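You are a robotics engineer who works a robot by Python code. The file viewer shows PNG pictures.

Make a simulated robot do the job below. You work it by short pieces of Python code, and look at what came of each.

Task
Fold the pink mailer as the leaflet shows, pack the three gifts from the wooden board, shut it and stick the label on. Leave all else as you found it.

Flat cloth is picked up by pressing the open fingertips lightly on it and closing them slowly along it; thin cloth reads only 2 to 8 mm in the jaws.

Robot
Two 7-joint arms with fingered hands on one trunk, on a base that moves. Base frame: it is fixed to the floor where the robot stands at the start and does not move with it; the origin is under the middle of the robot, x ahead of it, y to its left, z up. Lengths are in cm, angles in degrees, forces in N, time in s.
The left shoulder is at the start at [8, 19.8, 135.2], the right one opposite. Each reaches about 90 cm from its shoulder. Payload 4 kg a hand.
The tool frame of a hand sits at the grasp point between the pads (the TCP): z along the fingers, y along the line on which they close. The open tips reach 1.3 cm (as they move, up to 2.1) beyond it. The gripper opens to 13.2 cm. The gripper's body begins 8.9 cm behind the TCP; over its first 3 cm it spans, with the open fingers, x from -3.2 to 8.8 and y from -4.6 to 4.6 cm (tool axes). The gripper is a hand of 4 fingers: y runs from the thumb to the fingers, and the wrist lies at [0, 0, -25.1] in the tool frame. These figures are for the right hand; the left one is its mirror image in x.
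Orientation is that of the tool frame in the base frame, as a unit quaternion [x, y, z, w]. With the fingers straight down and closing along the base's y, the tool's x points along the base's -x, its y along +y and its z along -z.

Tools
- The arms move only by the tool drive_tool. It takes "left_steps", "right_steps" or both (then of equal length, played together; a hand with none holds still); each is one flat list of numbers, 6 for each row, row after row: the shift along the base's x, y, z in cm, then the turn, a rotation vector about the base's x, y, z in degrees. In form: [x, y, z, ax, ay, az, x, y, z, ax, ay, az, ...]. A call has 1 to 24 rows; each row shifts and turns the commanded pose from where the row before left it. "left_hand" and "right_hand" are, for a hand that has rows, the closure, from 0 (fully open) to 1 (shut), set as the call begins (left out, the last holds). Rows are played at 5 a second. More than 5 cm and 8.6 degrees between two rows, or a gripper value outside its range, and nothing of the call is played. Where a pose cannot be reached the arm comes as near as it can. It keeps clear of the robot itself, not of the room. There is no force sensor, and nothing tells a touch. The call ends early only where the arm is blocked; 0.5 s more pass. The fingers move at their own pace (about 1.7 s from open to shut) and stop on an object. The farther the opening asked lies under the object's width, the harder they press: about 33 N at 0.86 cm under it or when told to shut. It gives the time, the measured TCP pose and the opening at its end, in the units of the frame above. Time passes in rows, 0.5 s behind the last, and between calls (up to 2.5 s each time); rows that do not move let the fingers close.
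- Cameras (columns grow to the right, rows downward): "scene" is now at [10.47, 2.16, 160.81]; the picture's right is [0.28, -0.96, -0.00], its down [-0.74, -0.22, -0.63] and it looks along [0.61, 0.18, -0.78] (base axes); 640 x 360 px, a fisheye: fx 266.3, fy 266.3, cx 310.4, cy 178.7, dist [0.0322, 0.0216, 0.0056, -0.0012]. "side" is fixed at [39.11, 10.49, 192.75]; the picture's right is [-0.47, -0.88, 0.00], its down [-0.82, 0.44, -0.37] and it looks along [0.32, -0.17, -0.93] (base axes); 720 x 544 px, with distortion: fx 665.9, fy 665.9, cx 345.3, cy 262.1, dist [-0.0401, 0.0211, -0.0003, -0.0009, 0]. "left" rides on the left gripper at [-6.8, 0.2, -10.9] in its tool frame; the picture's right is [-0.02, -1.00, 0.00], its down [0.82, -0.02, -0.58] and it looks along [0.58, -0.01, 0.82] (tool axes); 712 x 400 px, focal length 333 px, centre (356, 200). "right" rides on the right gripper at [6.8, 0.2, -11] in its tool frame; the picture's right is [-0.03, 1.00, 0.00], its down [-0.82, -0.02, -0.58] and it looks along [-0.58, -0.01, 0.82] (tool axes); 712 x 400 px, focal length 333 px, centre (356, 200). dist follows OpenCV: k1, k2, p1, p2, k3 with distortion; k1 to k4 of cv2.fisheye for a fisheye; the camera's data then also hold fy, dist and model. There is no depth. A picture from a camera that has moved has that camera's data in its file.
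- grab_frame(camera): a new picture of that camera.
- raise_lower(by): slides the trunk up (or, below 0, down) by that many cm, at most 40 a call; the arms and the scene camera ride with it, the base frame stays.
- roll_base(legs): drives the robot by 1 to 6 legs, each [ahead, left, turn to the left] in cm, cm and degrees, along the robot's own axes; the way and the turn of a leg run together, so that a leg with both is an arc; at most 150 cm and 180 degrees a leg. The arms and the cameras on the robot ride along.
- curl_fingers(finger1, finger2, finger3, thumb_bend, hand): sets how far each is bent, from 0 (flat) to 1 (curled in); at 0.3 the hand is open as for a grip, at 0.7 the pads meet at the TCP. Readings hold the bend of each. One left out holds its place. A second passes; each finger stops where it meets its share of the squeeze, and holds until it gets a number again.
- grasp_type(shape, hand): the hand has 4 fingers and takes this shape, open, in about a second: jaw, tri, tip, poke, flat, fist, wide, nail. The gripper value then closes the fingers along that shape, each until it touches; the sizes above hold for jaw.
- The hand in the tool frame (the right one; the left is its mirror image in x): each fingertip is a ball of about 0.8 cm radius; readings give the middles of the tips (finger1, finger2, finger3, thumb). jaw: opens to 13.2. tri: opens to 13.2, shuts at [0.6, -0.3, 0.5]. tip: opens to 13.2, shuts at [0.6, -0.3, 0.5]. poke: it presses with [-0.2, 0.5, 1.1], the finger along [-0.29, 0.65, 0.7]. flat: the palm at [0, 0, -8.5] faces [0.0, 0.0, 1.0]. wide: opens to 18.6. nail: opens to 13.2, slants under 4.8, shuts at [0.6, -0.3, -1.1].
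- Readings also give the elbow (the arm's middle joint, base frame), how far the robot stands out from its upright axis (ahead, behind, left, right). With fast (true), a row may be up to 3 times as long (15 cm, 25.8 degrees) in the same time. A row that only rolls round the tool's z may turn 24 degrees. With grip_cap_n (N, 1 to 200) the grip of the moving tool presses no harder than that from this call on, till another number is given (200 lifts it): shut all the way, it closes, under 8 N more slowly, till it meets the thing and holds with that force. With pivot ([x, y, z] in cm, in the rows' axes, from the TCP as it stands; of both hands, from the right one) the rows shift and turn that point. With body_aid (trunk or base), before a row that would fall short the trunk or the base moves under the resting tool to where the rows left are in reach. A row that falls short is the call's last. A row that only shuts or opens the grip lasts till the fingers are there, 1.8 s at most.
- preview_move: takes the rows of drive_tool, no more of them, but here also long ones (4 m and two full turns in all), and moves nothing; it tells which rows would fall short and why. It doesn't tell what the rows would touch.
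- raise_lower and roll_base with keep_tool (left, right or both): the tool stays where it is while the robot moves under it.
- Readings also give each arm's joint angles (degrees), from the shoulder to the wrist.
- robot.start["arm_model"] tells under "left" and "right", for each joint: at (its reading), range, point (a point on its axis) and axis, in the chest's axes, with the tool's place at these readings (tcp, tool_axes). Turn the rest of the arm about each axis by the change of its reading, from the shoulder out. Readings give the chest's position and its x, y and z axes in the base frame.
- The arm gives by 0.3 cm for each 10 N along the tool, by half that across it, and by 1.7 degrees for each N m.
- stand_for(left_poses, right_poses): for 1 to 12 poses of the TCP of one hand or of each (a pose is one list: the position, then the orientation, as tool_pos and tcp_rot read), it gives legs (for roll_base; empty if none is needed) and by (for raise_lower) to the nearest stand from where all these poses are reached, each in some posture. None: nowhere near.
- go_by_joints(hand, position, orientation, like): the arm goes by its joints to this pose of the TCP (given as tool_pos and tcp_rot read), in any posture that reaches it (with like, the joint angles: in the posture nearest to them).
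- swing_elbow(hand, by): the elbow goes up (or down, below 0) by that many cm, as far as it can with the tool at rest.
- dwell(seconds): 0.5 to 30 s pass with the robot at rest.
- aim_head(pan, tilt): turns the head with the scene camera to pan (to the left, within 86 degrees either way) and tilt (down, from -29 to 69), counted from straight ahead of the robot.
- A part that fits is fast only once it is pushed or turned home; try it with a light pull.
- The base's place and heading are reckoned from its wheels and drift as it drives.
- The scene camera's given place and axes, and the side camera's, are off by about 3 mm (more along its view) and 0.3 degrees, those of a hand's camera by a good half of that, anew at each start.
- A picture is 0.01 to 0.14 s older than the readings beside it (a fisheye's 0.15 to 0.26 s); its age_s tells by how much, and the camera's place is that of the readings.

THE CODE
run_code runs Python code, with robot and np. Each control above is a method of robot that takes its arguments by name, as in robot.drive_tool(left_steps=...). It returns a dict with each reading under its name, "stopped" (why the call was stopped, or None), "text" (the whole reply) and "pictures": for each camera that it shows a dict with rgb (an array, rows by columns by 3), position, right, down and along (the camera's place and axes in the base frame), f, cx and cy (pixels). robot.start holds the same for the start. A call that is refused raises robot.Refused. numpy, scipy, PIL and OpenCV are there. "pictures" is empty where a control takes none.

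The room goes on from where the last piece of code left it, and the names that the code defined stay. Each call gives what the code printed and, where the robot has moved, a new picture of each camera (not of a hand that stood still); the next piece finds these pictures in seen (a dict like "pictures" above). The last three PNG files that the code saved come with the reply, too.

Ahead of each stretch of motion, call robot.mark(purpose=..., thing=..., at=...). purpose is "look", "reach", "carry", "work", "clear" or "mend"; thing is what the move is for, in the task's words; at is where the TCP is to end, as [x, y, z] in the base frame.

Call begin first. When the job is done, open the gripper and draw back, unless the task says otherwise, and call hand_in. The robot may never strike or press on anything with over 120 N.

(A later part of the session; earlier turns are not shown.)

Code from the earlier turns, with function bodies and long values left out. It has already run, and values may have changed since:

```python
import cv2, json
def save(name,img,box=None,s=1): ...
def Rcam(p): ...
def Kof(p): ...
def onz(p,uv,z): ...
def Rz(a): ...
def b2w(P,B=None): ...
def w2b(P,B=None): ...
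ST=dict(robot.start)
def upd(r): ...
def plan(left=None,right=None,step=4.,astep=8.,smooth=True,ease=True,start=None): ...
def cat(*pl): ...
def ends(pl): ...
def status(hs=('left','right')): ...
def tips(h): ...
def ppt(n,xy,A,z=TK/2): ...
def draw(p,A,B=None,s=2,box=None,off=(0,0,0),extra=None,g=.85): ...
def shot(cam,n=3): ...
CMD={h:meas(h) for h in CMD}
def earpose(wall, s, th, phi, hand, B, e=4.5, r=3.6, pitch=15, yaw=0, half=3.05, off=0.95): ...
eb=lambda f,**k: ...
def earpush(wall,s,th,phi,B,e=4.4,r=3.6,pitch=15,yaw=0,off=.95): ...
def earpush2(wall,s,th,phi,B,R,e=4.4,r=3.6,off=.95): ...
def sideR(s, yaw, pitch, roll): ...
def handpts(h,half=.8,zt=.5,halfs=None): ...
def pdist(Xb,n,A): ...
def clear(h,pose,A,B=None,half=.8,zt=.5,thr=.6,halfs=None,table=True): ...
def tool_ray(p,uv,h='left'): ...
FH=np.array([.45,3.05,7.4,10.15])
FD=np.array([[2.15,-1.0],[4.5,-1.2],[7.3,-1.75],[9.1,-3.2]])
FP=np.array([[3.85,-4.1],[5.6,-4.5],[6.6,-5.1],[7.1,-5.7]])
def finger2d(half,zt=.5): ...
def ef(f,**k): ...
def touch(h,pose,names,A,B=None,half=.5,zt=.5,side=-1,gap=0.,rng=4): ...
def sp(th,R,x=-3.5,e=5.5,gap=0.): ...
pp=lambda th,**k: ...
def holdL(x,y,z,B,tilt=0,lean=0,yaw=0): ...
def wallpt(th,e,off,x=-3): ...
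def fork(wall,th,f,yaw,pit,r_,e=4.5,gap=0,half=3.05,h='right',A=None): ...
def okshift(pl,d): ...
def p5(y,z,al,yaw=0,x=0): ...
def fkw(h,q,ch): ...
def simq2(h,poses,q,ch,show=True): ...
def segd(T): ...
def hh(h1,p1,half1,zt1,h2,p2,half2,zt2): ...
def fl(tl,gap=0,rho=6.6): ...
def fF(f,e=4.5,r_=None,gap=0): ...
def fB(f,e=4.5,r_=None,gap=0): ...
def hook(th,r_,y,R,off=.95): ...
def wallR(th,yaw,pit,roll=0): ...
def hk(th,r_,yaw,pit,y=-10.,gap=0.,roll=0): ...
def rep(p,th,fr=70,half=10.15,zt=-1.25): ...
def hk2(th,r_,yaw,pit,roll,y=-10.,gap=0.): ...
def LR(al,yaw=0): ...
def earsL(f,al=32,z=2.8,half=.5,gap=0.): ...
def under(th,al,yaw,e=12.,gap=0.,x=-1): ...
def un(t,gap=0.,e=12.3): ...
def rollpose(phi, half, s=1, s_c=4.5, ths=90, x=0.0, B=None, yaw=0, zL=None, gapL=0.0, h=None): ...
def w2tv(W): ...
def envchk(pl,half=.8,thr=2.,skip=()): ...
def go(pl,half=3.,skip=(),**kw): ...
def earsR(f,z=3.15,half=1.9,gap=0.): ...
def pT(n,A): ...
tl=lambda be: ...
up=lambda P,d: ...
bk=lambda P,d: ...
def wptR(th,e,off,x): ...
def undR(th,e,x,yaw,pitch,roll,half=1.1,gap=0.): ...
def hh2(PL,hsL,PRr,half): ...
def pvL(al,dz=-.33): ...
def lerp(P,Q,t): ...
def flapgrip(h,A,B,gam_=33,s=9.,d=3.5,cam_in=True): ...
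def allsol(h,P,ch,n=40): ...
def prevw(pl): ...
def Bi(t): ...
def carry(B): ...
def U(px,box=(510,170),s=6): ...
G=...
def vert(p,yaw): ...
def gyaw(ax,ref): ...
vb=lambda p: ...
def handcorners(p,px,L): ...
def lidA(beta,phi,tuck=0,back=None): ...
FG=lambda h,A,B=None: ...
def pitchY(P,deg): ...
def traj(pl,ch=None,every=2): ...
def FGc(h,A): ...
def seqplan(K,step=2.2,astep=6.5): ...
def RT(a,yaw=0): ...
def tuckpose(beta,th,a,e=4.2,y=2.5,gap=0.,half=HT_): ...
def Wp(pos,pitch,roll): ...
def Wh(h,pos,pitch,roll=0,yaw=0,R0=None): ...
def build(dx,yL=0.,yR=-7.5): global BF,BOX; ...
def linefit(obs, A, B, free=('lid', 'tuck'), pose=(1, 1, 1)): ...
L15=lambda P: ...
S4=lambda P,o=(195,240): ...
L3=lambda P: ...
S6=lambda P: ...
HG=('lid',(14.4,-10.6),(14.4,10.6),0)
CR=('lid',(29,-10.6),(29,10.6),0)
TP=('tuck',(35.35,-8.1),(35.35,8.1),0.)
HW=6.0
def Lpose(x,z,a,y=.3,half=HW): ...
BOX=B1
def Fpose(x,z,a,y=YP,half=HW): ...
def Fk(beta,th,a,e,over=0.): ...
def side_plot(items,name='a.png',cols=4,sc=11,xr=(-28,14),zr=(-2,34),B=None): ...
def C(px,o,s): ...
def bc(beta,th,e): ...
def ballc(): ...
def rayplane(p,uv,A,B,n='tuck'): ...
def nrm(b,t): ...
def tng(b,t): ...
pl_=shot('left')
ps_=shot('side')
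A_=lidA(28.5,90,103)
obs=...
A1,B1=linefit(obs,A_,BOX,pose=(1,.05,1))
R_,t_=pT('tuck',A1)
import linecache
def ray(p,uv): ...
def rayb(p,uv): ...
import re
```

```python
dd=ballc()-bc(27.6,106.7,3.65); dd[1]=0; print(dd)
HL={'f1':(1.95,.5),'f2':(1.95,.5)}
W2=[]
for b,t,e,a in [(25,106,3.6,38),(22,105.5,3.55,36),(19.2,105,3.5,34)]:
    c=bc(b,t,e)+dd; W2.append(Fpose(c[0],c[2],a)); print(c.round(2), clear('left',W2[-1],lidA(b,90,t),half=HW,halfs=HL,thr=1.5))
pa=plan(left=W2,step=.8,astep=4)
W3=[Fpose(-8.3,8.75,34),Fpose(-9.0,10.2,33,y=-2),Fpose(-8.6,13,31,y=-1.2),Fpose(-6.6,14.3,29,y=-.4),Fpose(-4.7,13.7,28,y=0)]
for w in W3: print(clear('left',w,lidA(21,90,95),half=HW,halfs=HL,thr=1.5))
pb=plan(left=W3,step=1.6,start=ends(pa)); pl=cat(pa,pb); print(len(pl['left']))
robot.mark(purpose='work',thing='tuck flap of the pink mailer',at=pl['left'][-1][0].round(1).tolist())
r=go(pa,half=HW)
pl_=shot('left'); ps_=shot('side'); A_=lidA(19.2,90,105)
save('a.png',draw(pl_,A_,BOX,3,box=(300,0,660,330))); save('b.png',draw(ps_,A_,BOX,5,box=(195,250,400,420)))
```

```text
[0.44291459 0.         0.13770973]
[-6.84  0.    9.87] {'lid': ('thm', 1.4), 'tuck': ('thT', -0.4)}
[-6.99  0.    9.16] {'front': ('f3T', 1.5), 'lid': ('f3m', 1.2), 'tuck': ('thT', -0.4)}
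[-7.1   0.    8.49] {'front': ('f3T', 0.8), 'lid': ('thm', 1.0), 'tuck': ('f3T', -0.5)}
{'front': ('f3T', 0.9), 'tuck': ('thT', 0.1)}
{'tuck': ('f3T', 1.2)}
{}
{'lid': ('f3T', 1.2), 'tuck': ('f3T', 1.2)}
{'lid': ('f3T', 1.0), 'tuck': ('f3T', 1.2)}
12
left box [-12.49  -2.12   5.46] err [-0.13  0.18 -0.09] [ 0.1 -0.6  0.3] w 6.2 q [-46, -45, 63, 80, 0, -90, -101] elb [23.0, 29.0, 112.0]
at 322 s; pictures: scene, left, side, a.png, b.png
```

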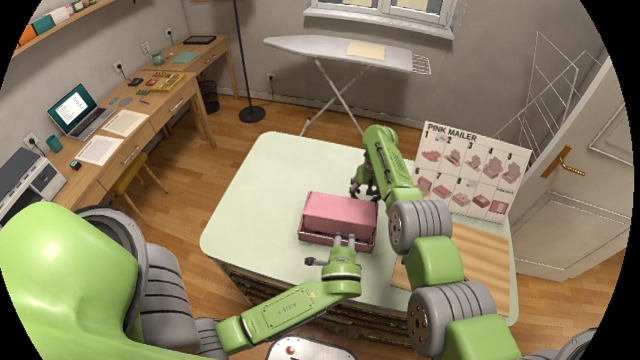

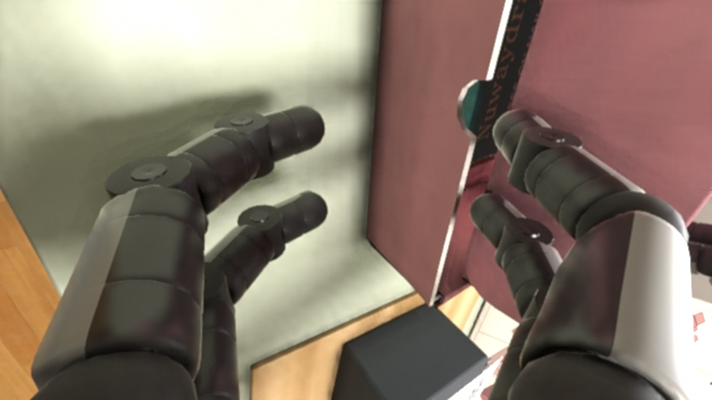

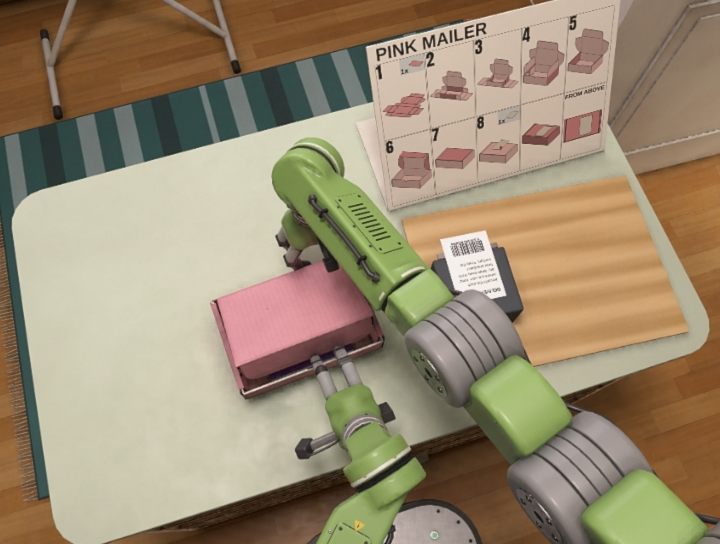

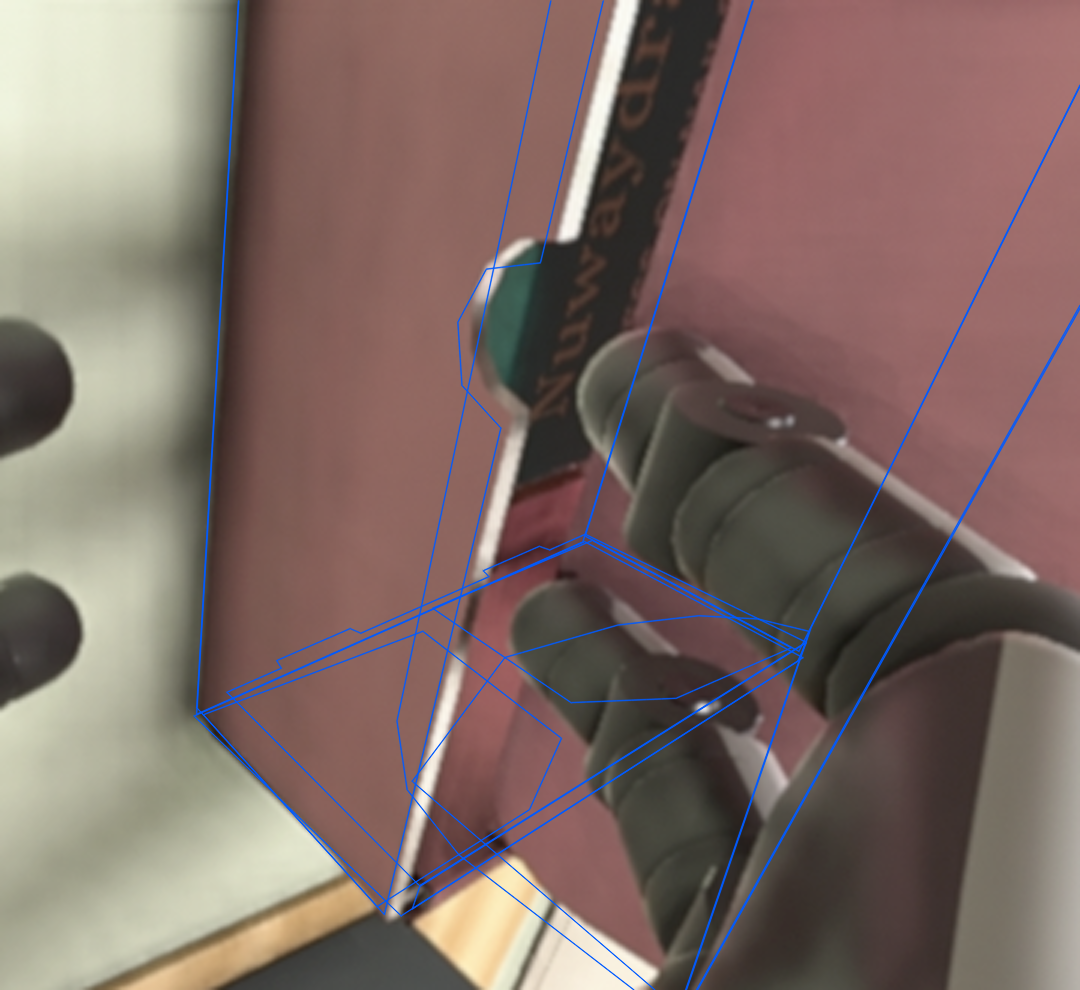

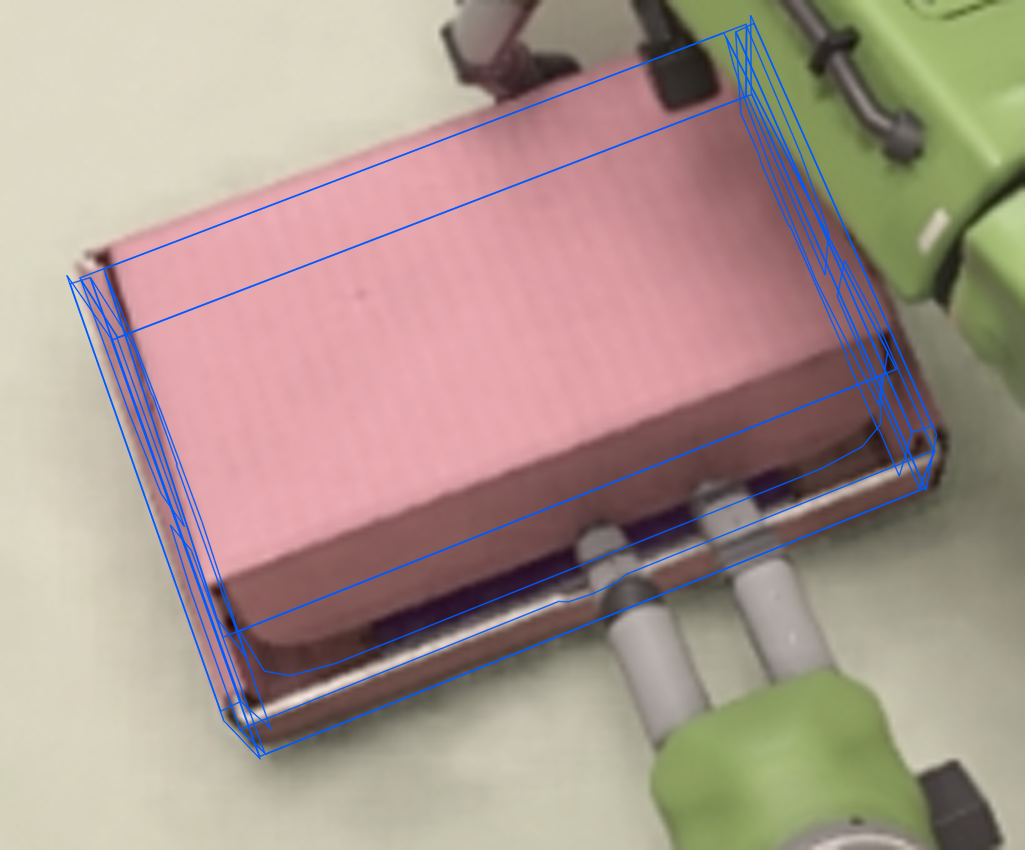

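```python
W3=[Fpose(-7.8,9.2,35),Fpose(-8.9,10.1,36,y=-2.2),Fpose(-9.95,11.5,37,y=-1.9),Fpose(-10.3,13.3,38,y=-1.4),Fpose(-9.8,15.6,38,y=-.8)]
for w,t in zip(W3,(100,85,65,50,50)): print(clear('left',w,lidA(27.6,90,t),half=HW,halfs=HL,thr=1.2))
pl=plan(left=W3,step=1.6)
robot.mark(purpose='mend',thing='tuck flap of the pink mailer',at=pl['left'][-1][0].round(1).tolist())
r=go(pl,half=HW)
pl_=shot('left'); ps_=shot('side'); A_=lidA(27.6,90,60)
save('a.png',draw(pl_,A_,BOX,3,box=(300,0,660,330))); save('b.png',draw(ps_,A_,BOX,5,box=(195,250,400,420)))
```

```text
{'tuck': ('thT', -0.1)}
{'tuck': ('thT', -0.1)}
{'tuck': ('thT', -0.0)}
{'tuck': ('thT', 0.5)}
{}
left box [-14.77  -0.62  12.19] err [ 0.07  0.18 -0.11] [-0.1  0.1 -0.5] w 6.23 q [-49, -55, 68, 94, 1, -100, -98] elb [22.0, 32.0, 113.0]
at 324 s; pictures: scene, left, side, a.png, b.png
```

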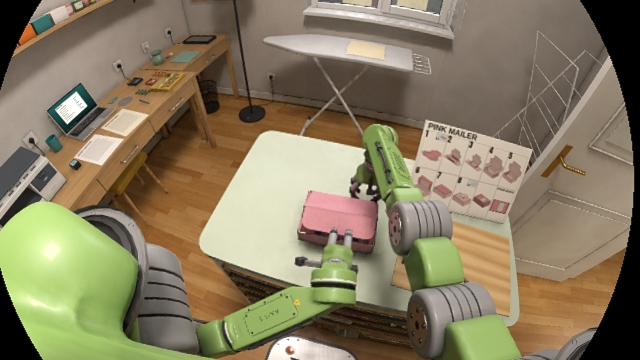

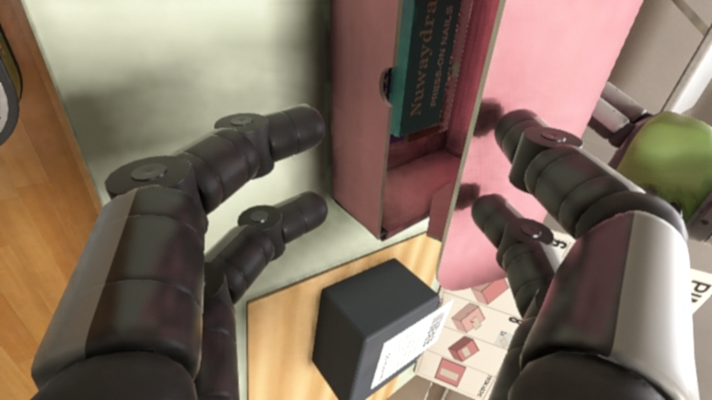

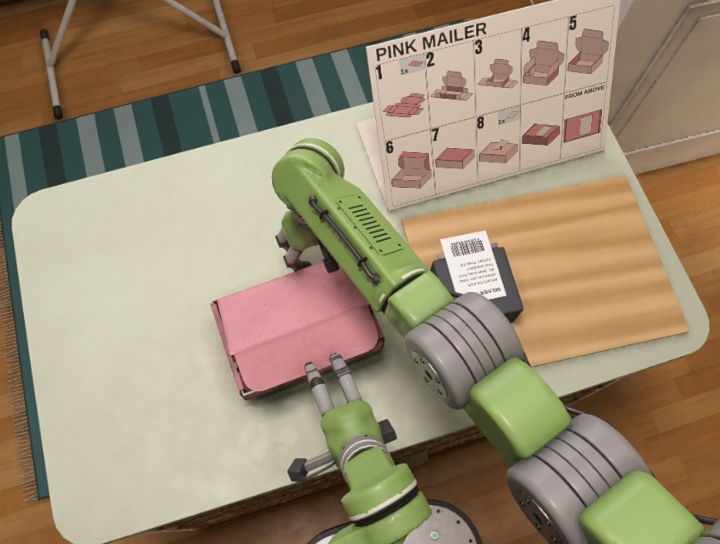

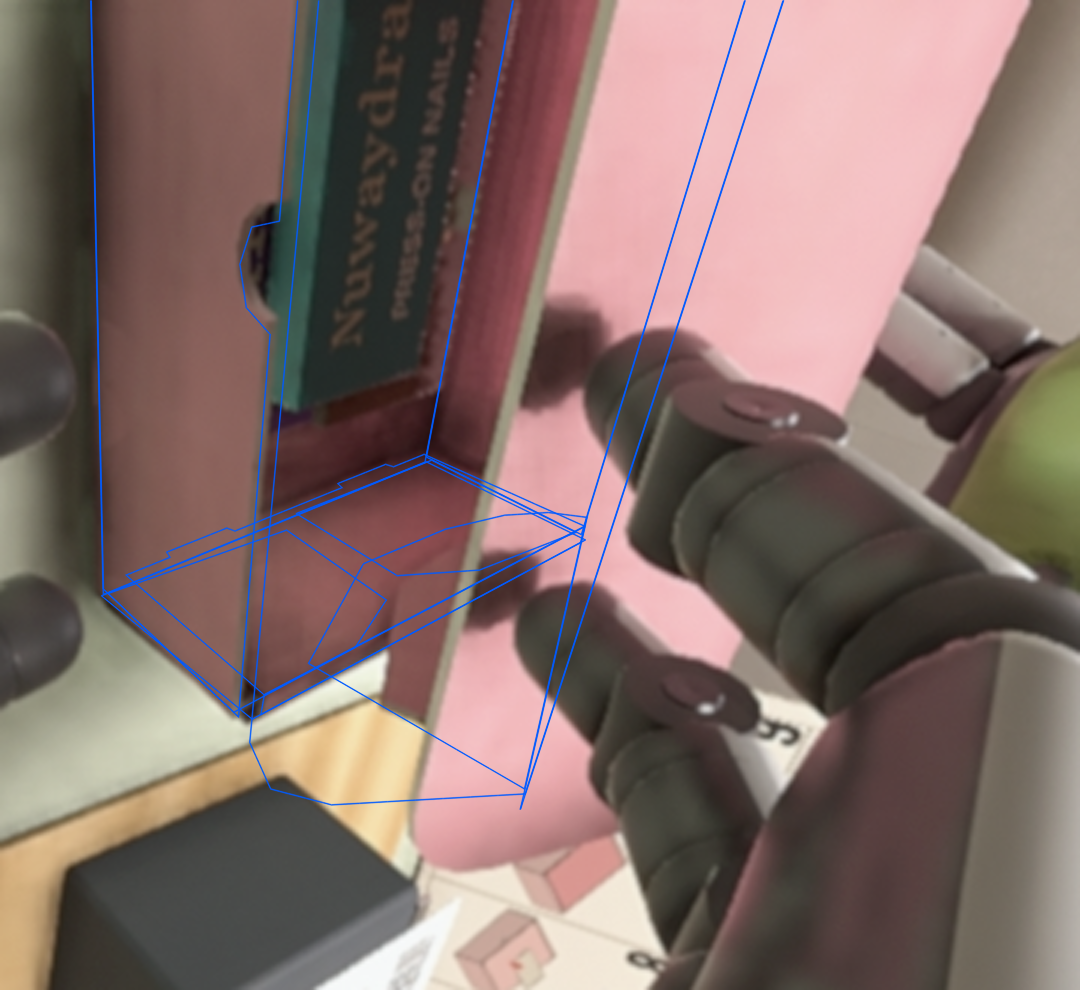

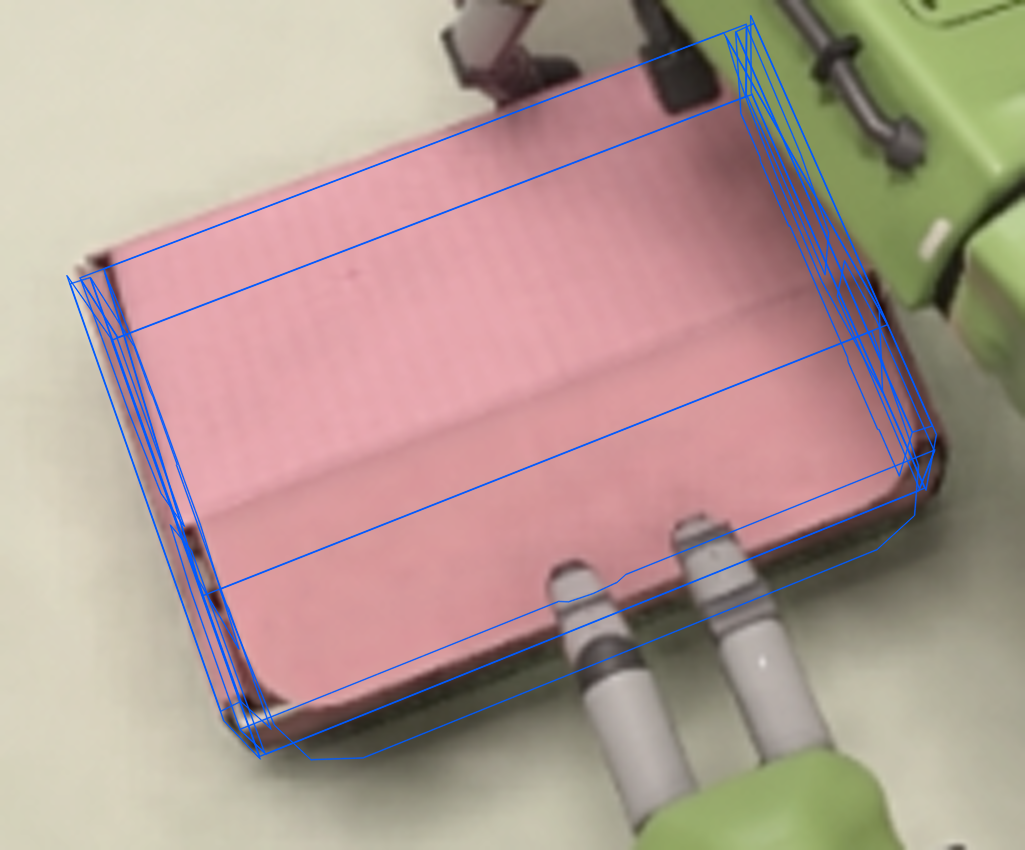

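```python
obs=[(pl_,*TP,C([(617,0),(540,300),(470,590),(420,790)],(300,0),3)),(pl_,*CR,C([(1030,0),(925,240),(850,410),(738,640)],(300,0),3)),
(ps_,*TP,C([(350,702),(540,627),(830,511)],(195,250),5)),(ps_,*HG,C([(130,245),(480,113)],(195,250),5)),(ps_,*CR,C([(197,525),(872,271)],(195,250),5))]
A1,B1=linefit(obs,lidA(38,90,55),BOX,pose=(1,.05,1))
print(w2b(b2w(ppt('tuck',[[29,0],[35.35,8],[35.35,-8]],A1,0),B1)).round(2))
R_,t_=pT('tuck',A1); print(((w2b(tips('left'),B1)-t_)@R_).round(2), ballc()); status()
print(FH,FD,FP)
```

```text
res [ 0.01 -0.02  0.01  0.01  0.02  0.07  0.09 -0.02 -0.03 -0.    0.06  0.1
  0.18 -0.2  -0.19] d [ 0.01  0.   -0.88] beta 38.1 {'lid': np.float64(50.9), 'tuck': np.float64(57.0)}
[[ -4.11   0.06  16.08]
 [-10.     8.15  14.03]
 [-10.24  -7.84  14.03]]
[[42.02  0.96  1.36]
 [41.98 -2.68  1.37]
 [34.72 -2.63 -1.09]
 [34.56  1.06 -1.09]] [-9.8 -0.8 15.6]
left box [-14.77  -0.62  12.19] err [ 0.07  0.18 -0.11] [-0.1  0.1 -0.5] w 6.23 q [-49, -55, 68, 94, 1, -100, -98] elb [22.0, 32.0, 113.0]
right box [10.24 -7.29  5.84] err [-0.12 -0.07 -0.06] [ 0.   0.  -0.2] w 3.09 q [-18, 48, 21, 16, 32, -102, -45] elb [48.0, -8.0, 124.0]
[ 0.45  3.05  7.4  10.15] [[ 2.15 -1.  ]
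 [ 4.5  -1.2 ]
 [ 7.3  -1.75]
 [ 9.1  -3.2 ]] [[ 3.85 -4.1 ]
 [ 5.6  -4.5 ]
 [ 6.6  -5.1 ]
 [ 7.1  -5.7 ]]
at 324 s; pictures: none, as the robot has not moved
```

```python
H2=2.72; c2=1-(2*H2-1.6)/13.2; print(c2)
pa=plan(left=[Fpose(-9.6,17.6,37,y=-.5),Fpose(-8.2,20.0,35,y=-.2),Fpose(-6.2,21.0,34,y=0)],step=2.)
for w in pa['left']: print(clear('left',w,lidA(39,90,55),half=HW,halfs=HL,thr=1.5), hh('left',w,HW,.5,'right',CMD['right'],2.4,.5))
K3=[(38,57,4.35,32,-.7),(37,62,4.3,32,.1),(34.5,71,4.15,31,.25),(32,81,4.0,30,.35),(29.5,92,3.85,29,.45),(27.3,103,3.7,29,.5),(23,104,3.6,29,.5),(18.8,104,3.55,29,.5)]
W4=[]
for b,t,e,a,ov in K3:
    c=bc(b,t,e)+nrm(b,t)*ov+[.15,0,0]; w=Lpose(c[0],c[2],a,y=0,half=H2); W4.append(w)
    u=w2b(w[0]+w[1]@[0,-H2,.5]); R_,t_=pT('lid',lidA(b,90,t)); ul=(u-[.15,0,0]-t_)@R_
    print((b,t),c.round(2),u.round(2),'s %.1f gap %.2f'%(ul[0]-14.4,-ul[2]-.8),clear('left',w,lidA(b,90,t),half=H2,thr=1.), hh('left',w,H2,.5,'right',CMD['right'],2.4,.5))
pb=plan(left=W4[:1],step=1.2,start=ends(pa)); pc=plan(left=W4[1:],step=.9,start=ends(pb))
print(prevw(cat(pa,pb,pc)),[len(x['left']) for x in(pa,pb,pc)])
side_plot([('left',w,lidA(k[0],90,k[1]),H2,str(k[:2])) for w,k in zip(W4,K3)],sc=9,xr=(-22,12),zr=(-1,28))
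```

```text
0.709090909090909
{'tuck': ('thT', 1.0)} ('f3T', 'cam', 10.6)
{} ('f3T', 'cam', 10.3)
{} ('f3T', 'cam', 9.6)
{} ('f3T', 'cam', 8.5)
{} ('f3T', 'cam', 7.9)
(38, 57) [-8.59  0.   16.06] [-3.98 -0.   18.95] s 16.5 gap 1.44 {'tuck': ('f1T', 0.6)} ('f3d', 'cam', 5.7)
(37, 62) [-8.35  0.   14.67] [-3.73 -0.   17.56] s 15.4 gap 0.76 {'lid': ('f3T', 0.9), 'tuck': ('f1T', -0.2)} ('f3m', 'cam', 5.3)
(34.5, 71) [-8.2  0.  13.3] [-3.54  0.   16.1 ] s 14.3 gap 0.34 {'lid': ('f3T', 0.4), 'tuck': ('f1T', -0.4)} ('f3m', 'cam', 5.0)
(32, 81) [-7.87  0.   12.06] [-3.16  0.   14.78] s 13.2 gap 0.04 {'lid': ('f3T', 0.1), 'tuck': ('f1T', -0.5)} ('f3m', 'cam', 4.9)
(29.5, 92) [-7.33  0.   10.96] [-2.58 -0.   13.6 ] s 12.1 gap -0.12 {'lid': ('f3T', -0.1), 'tuck': ('f2T', -0.6)} ('f3m', 'cam', 4.5)
(27.3, 103) [-6.73  0.   10.19] [-1.97 -0.   12.83] s 11.1 gap -0.07 {'lid': ('f3T', -0.0), 'tuck': ('f2T', -0.7)} ('f3m', 'cam', 4.2)
(23, 104) [-6.85  0.    9.19] [-2.09 -0.   11.83] s 10.8 gap -0.20 {'lid': ('f3T', -0.2), 'tuck': ('f2T', -0.7)} ('f3p', 'cam', 4.4)
(18.8, 104) [-6.97  0.    8.18] [-2.21 -0.   10.82] s 10.5 gap -0.41 {'front': ('f2d', 0.5), 'lid': ('f3T', -0.4), 'tuck': ('f2T', -0.7)} ('f3p', 'cam', 4.7)
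every row is in reach
left fingertips at the last pose, as now bent (base frame): [[61.8, 6.4, 94.4], [61.4, 2.8, 94.4], [68.2, 2.1, 98.0], [68.6, 5.7, 98.1]] [5, 6, 11]
at 324 s; pictures: scene, side, a.png
```

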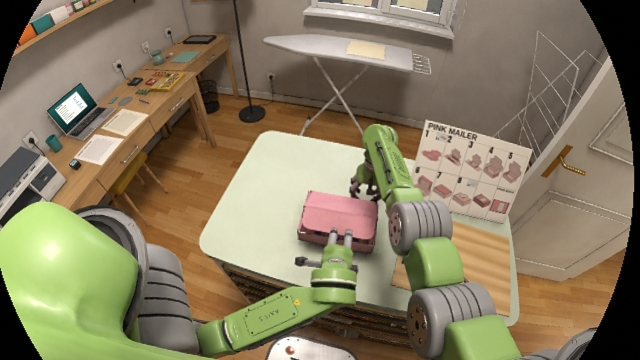

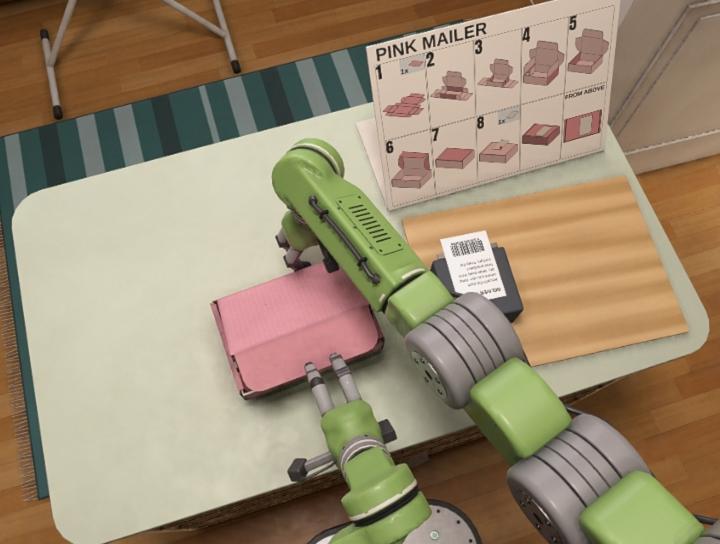

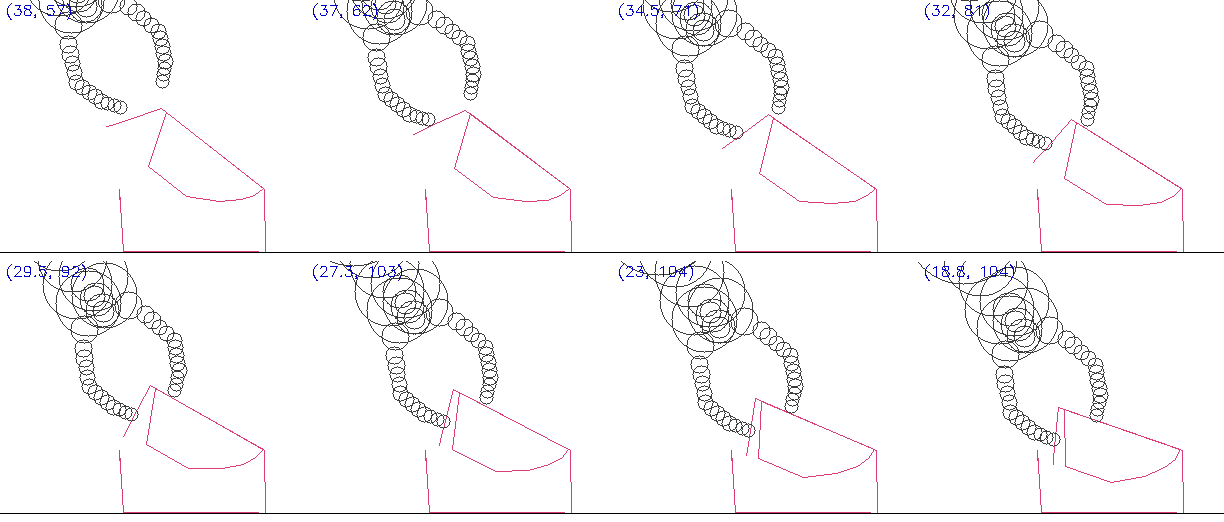

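```python
K3=[(38,57,4.35,35,-.8),(37,62,4.3,35,.1),(34.8,71,4.15,35,.25),(32.5,81,4.0,35,.35),(30,92,3.85,34.5,.45),(27.8,103,3.7,34,.45),(23,104,3.6,33.5,.45),(19.2,104,3.55,33.5,.45)]
W4=[]
for b,t,e,a,ov in K3:
    c=bc(b,t,e)+nrm(b,t)*ov+[.15,0,0]; W4.append(Lpose(c[0],c[2],a,y=0,half=H2))
robot.mark(purpose='mend',thing='tuck flap of the pink mailer',at=W4[0][0].round(1).tolist())
r=go(pa,half=HW)
pb=plan(left=W4[:1],step=1.1); pc=plan(left=W4[1:6],step=.9,start=ends(pb))
robot.mark(purpose='work',thing='tuck flap of the pink mailer',at=W4[5][0].round(1).tolist())
r=go(cat(pb,pc),half=H2,left_hand=c2); print(r['left_fingertips'] if 'left_fingertips' in r else ST['left_fingertips'])
pl_=shot('left'); ps_=shot('side'); A_=lidA(27.8,90,103)
save('a.png',draw(pl_,A_,BOX,1.6)); save('b.png',draw(ps_,A_,BOX,5,box=(195,250,400,420)))
```

```text
left box [-11.32   0.04  18.16] err [0.14 0.04 0.1 ] [ 0.1  0.  -0.1] w 6.23 q [-40, -50, 76, 91, 13, -112, -104] elb [24.0, 28.0, 114.0]
left box [-4.85  0.05 12.23] err [-0.08  0.05 -0.03] [-0.   0.2 -0.1] w 3.98 q [-32, -37, 68, 79, 10, -98, -116] elb [27.0, 26.0, 112.0]
[[-1.74, 2.81, 0.59], [1.78, 2.88, 0.54], [1.83, -2.81, 0.46], [-1.78, -2.69, 0.49]]
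at 329 s; pictures: scene, left, side, a.png, b.png
```

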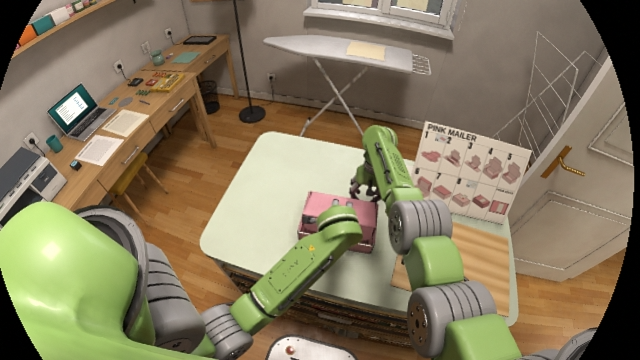

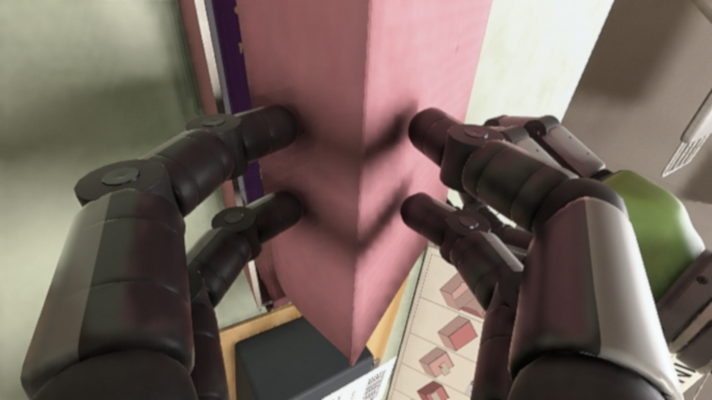

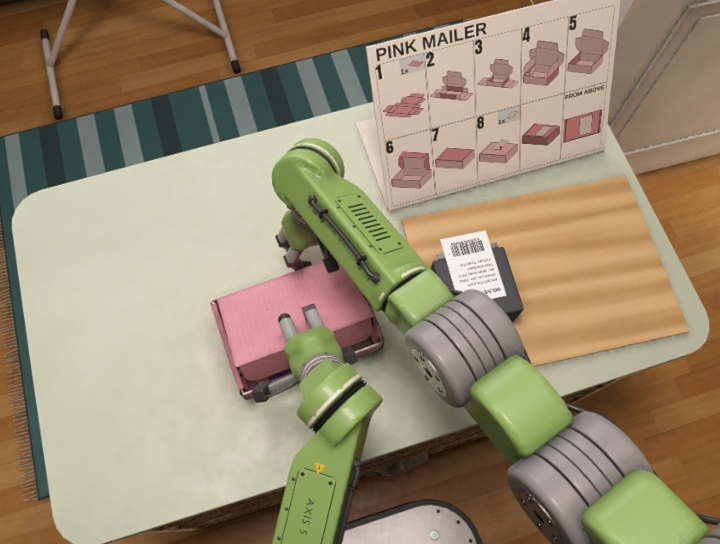

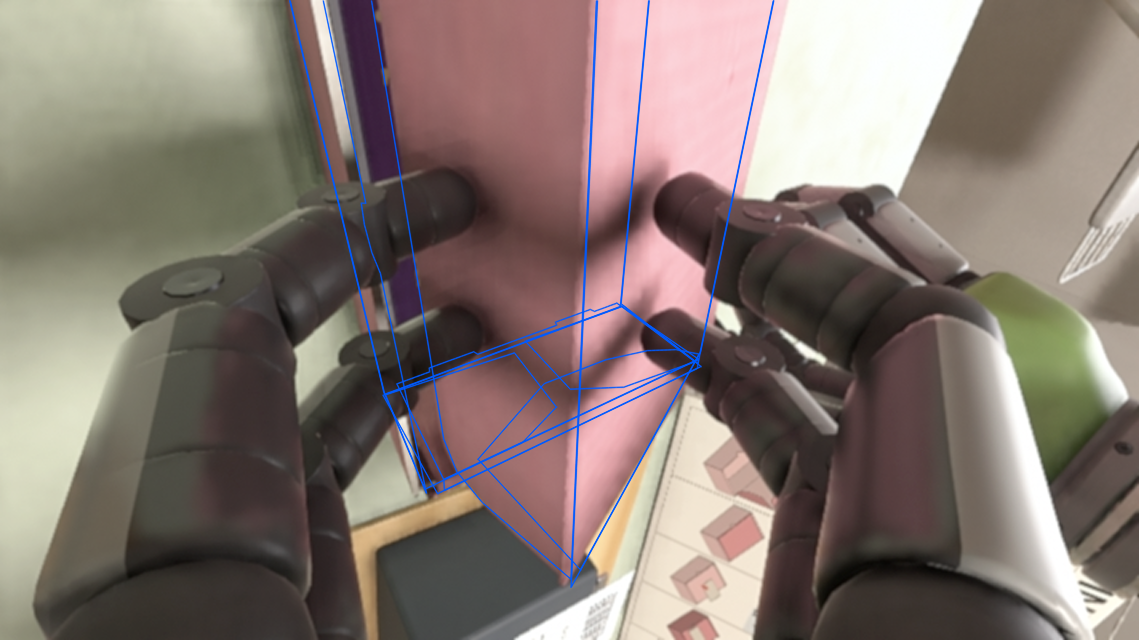

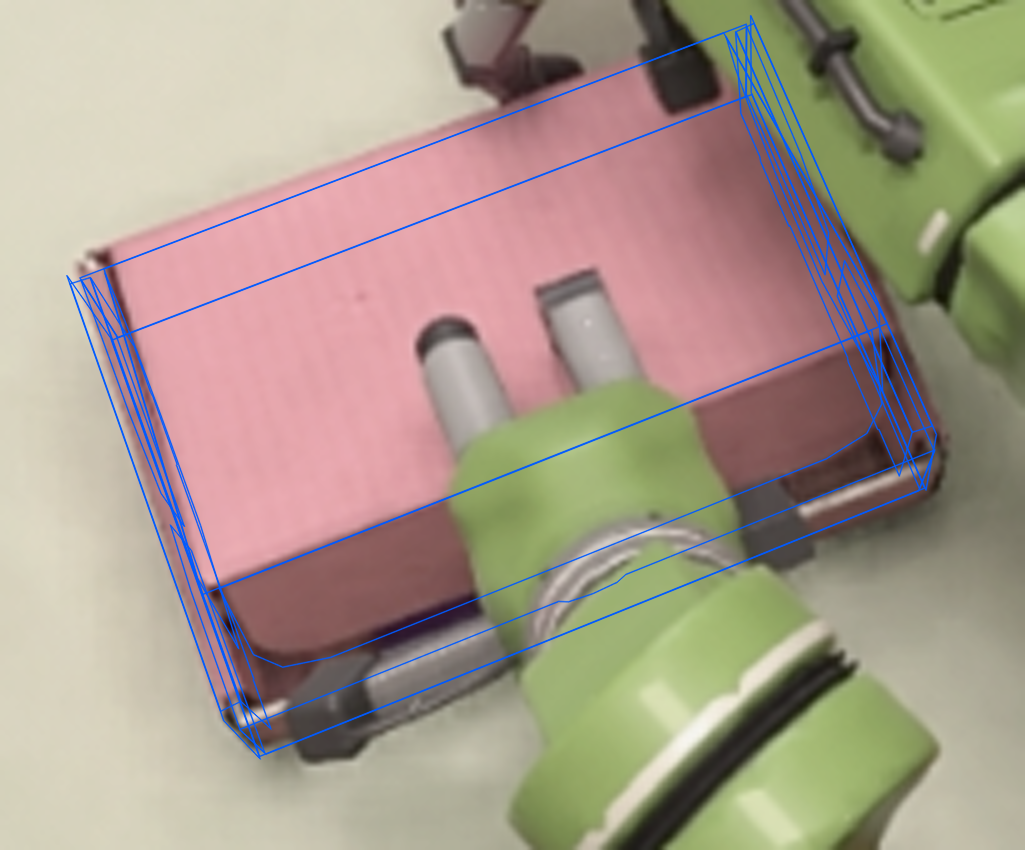

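```python
pa=plan(left=W4[6:],step=.8)
robot.mark(purpose='work',thing='lid of the pink mailer',at=W4[-1][0].round(1).tolist())
r=go(pa,half=H2); print(w2b(tips('left')).round(2))
pl_=shot('left'); ps_=shot('side'); A_=lidA(19.2,90,104)
save('a.png',draw(pl_,A_,BOX,1.6)); save('b.png',draw(ps_,A_,BOX,5,box=(195,250,400,420)))
```

```text
left box [-5.26  0.17 10.24] err [-0.25  0.17  0.04] [ 0.1 -0.2 -0.2] w 3.88 q [-32, -37, 65, 78, 9, -95, -116] elb [26.0, 26.0, 112.0]
[[-7.28  2.04  8.19]
 [-7.28 -1.63  8.2 ]
 [-2.8  -1.6  11.29]
 [-2.75  1.94 11.33]]
at 330 s; pictures: scene, left, side, a.png, b.png
```

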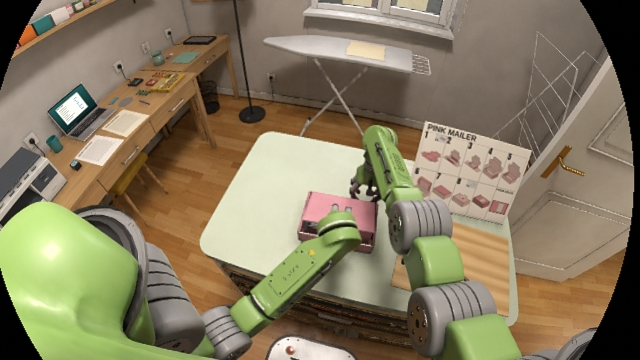

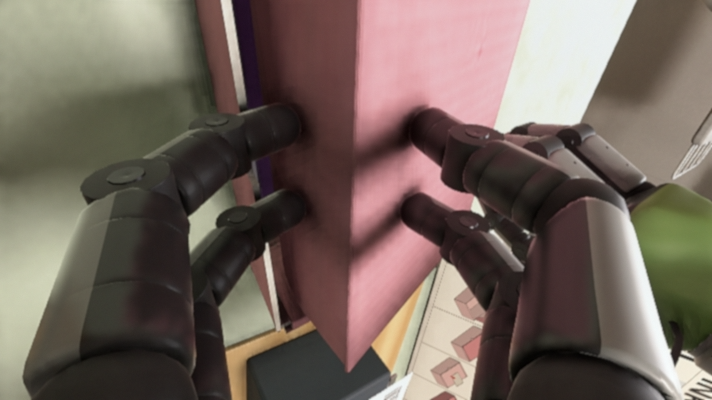

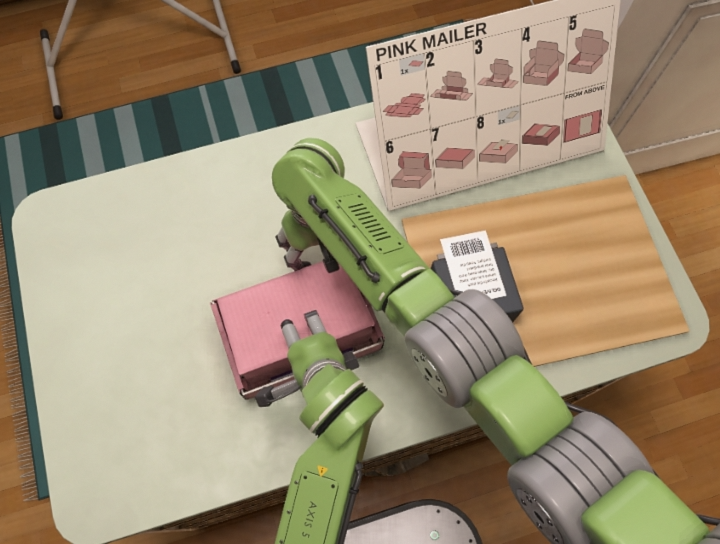

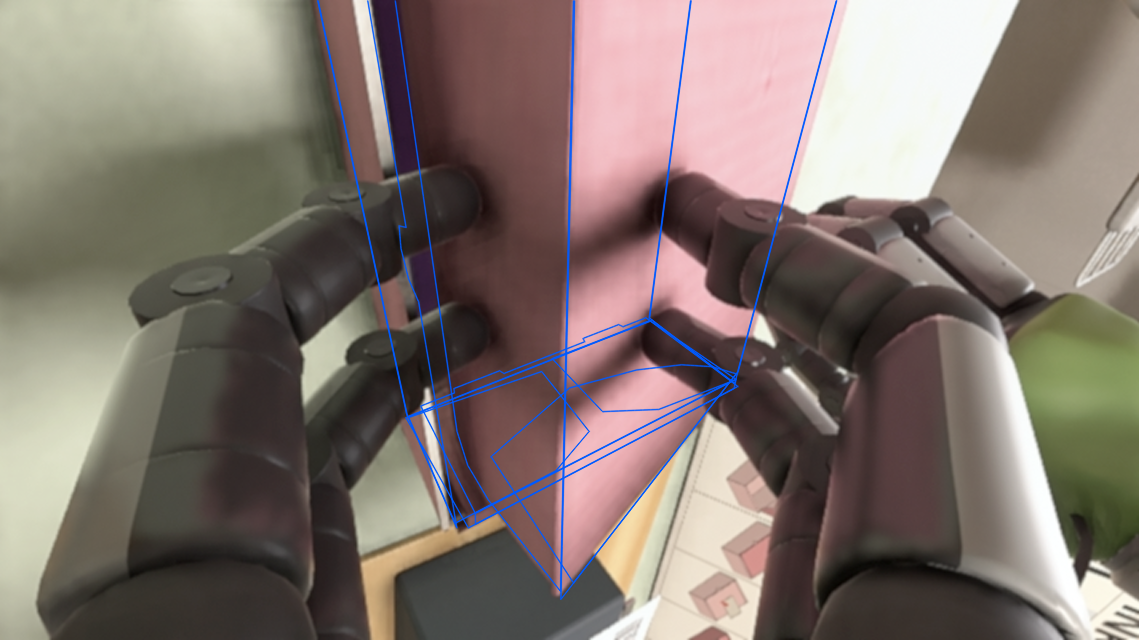

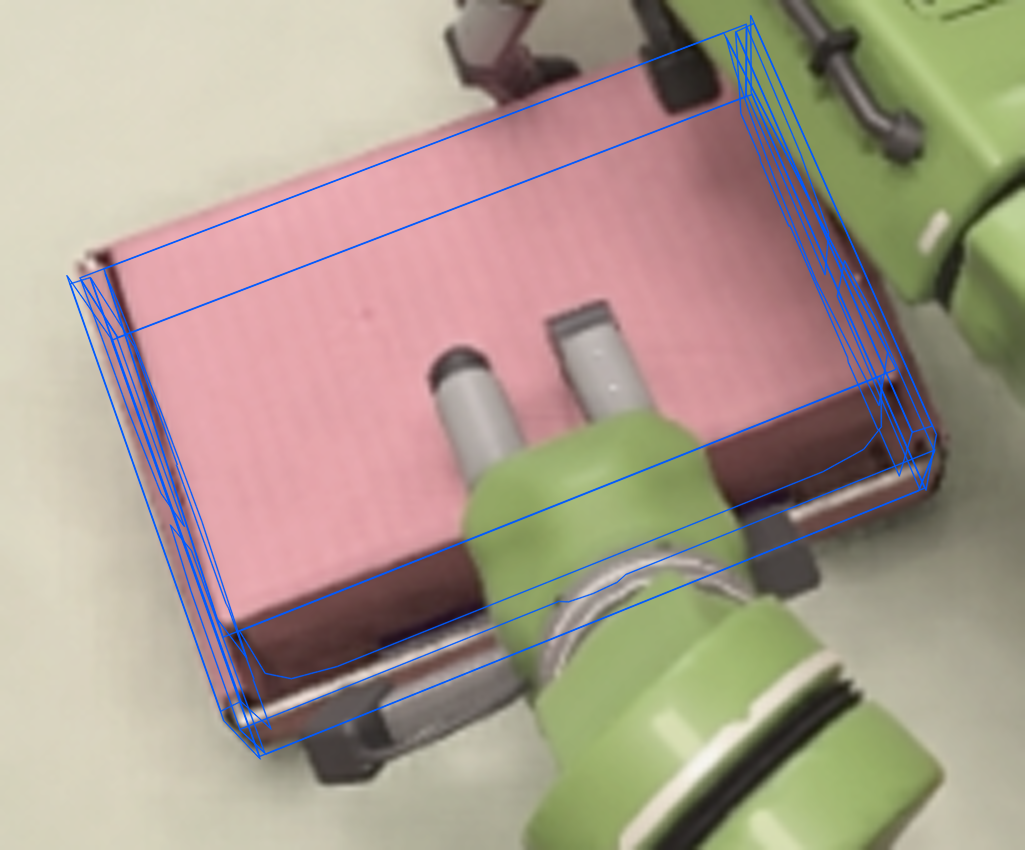

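```python
def Upose(x,z,a,y=0): return Fpose(x,z,a,y=y,half=H2)
u0=w2b(CMD['left'][0]+CMD['left'][1]@[0,-H2,.5]); print(u0)
def arc(u,db):
    r=u[[0,2]]-[7.5,6.9]; a=np.radians(db); return np.array([7.5,6.9])+np.array([[np.cos(a),-np.sin(a)],[np.sin(a),np.cos(a)]])@r
p=arc(u0,2.5); print(p)
pa=plan(left=[Upose(p[0],p[1],22)],step=1,astep=5)
robot.mark(purpose='work',thing='lid of the pink mailer',at=Upose(-3.3,7.9,22)[0].round(1).tolist())
r=go(pa,half=H2)
r=robot.curl_fingers(finger1=.42,finger2=.42,hand='left'); upd(r); print(r['left_fingertips']); print(w2b(tips('left')).round(2))
Wp=[Upose(*arc(u0,d),22) for d in(7,12,16,18.8)]
print([arc(u0,d).round(2) for d in(7,12,16,18.8)])
print(clear('left',Wp[-1],lidA(0,90,88),half=H2,halfs={'f1':(5.4,.5),'f2':(5.4,.5)},thr=1.5))
r=go(plan(left=Wp,step=.8),half=H2); print(w2b(tips('left')).round(2))
pl_=shot('left'); ps_=shot('side'); pr_=shot('right'); A_=lidA(0,90,88)
save('a.png',draw(pl_,A_,BOX,1.6)); save('b.png',draw(ps_,None,BOX,5,box=(195,250,400,420)));  save('c.png',draw(pr_,A_,BOX,1.5))
```

```text
[-2.47152233e+00 -9.24962870e-16  1.12883374e+01]
[-2.65344824 10.84920901]
left box [-5.44  0.08 10.38] err [-0.08  0.08  0.09] [-0.2 -0.4 -0.2] w 3.96 q [-28, -31, 71, 69, 23, -109, -115] elb [29.0, 24.0, 113.0]
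[[-1.84, 5.26, 0.47], [1.76, 5.27, 0.64], [1.75, -2.93, 0.51], [-1.83, -2.78, 0.52]]
[[-10.09   1.93   7.9 ]
 [-10.05  -1.67   7.75]
 [ -2.5   -1.68  10.97]
 [ -2.63   1.9   10.9 ]]
[array([-2.93, 10.04]), array([-3.17,  9.12]), array([-3.29,  8.37]), array([-3.35,  7.84])]
{'lid': ('f3T', -0.1)}
left box [-5.99 -0.    7.29] err [ 0.07 -0.    0.  ] [-0.  -0.4 -0.2] w 6.59 q [-28, -32, 67, 69, 20, -103, -116] elb [28.0, 25.0, 112.0]
[[-10.67   1.86   4.85]
 [-10.62  -1.75   4.69]
 [ -3.02  -1.82   7.94]
 [ -3.21   1.79   7.78]]
at 334 s; pictures: scene, left, side, a.png, b.png, c.png
```

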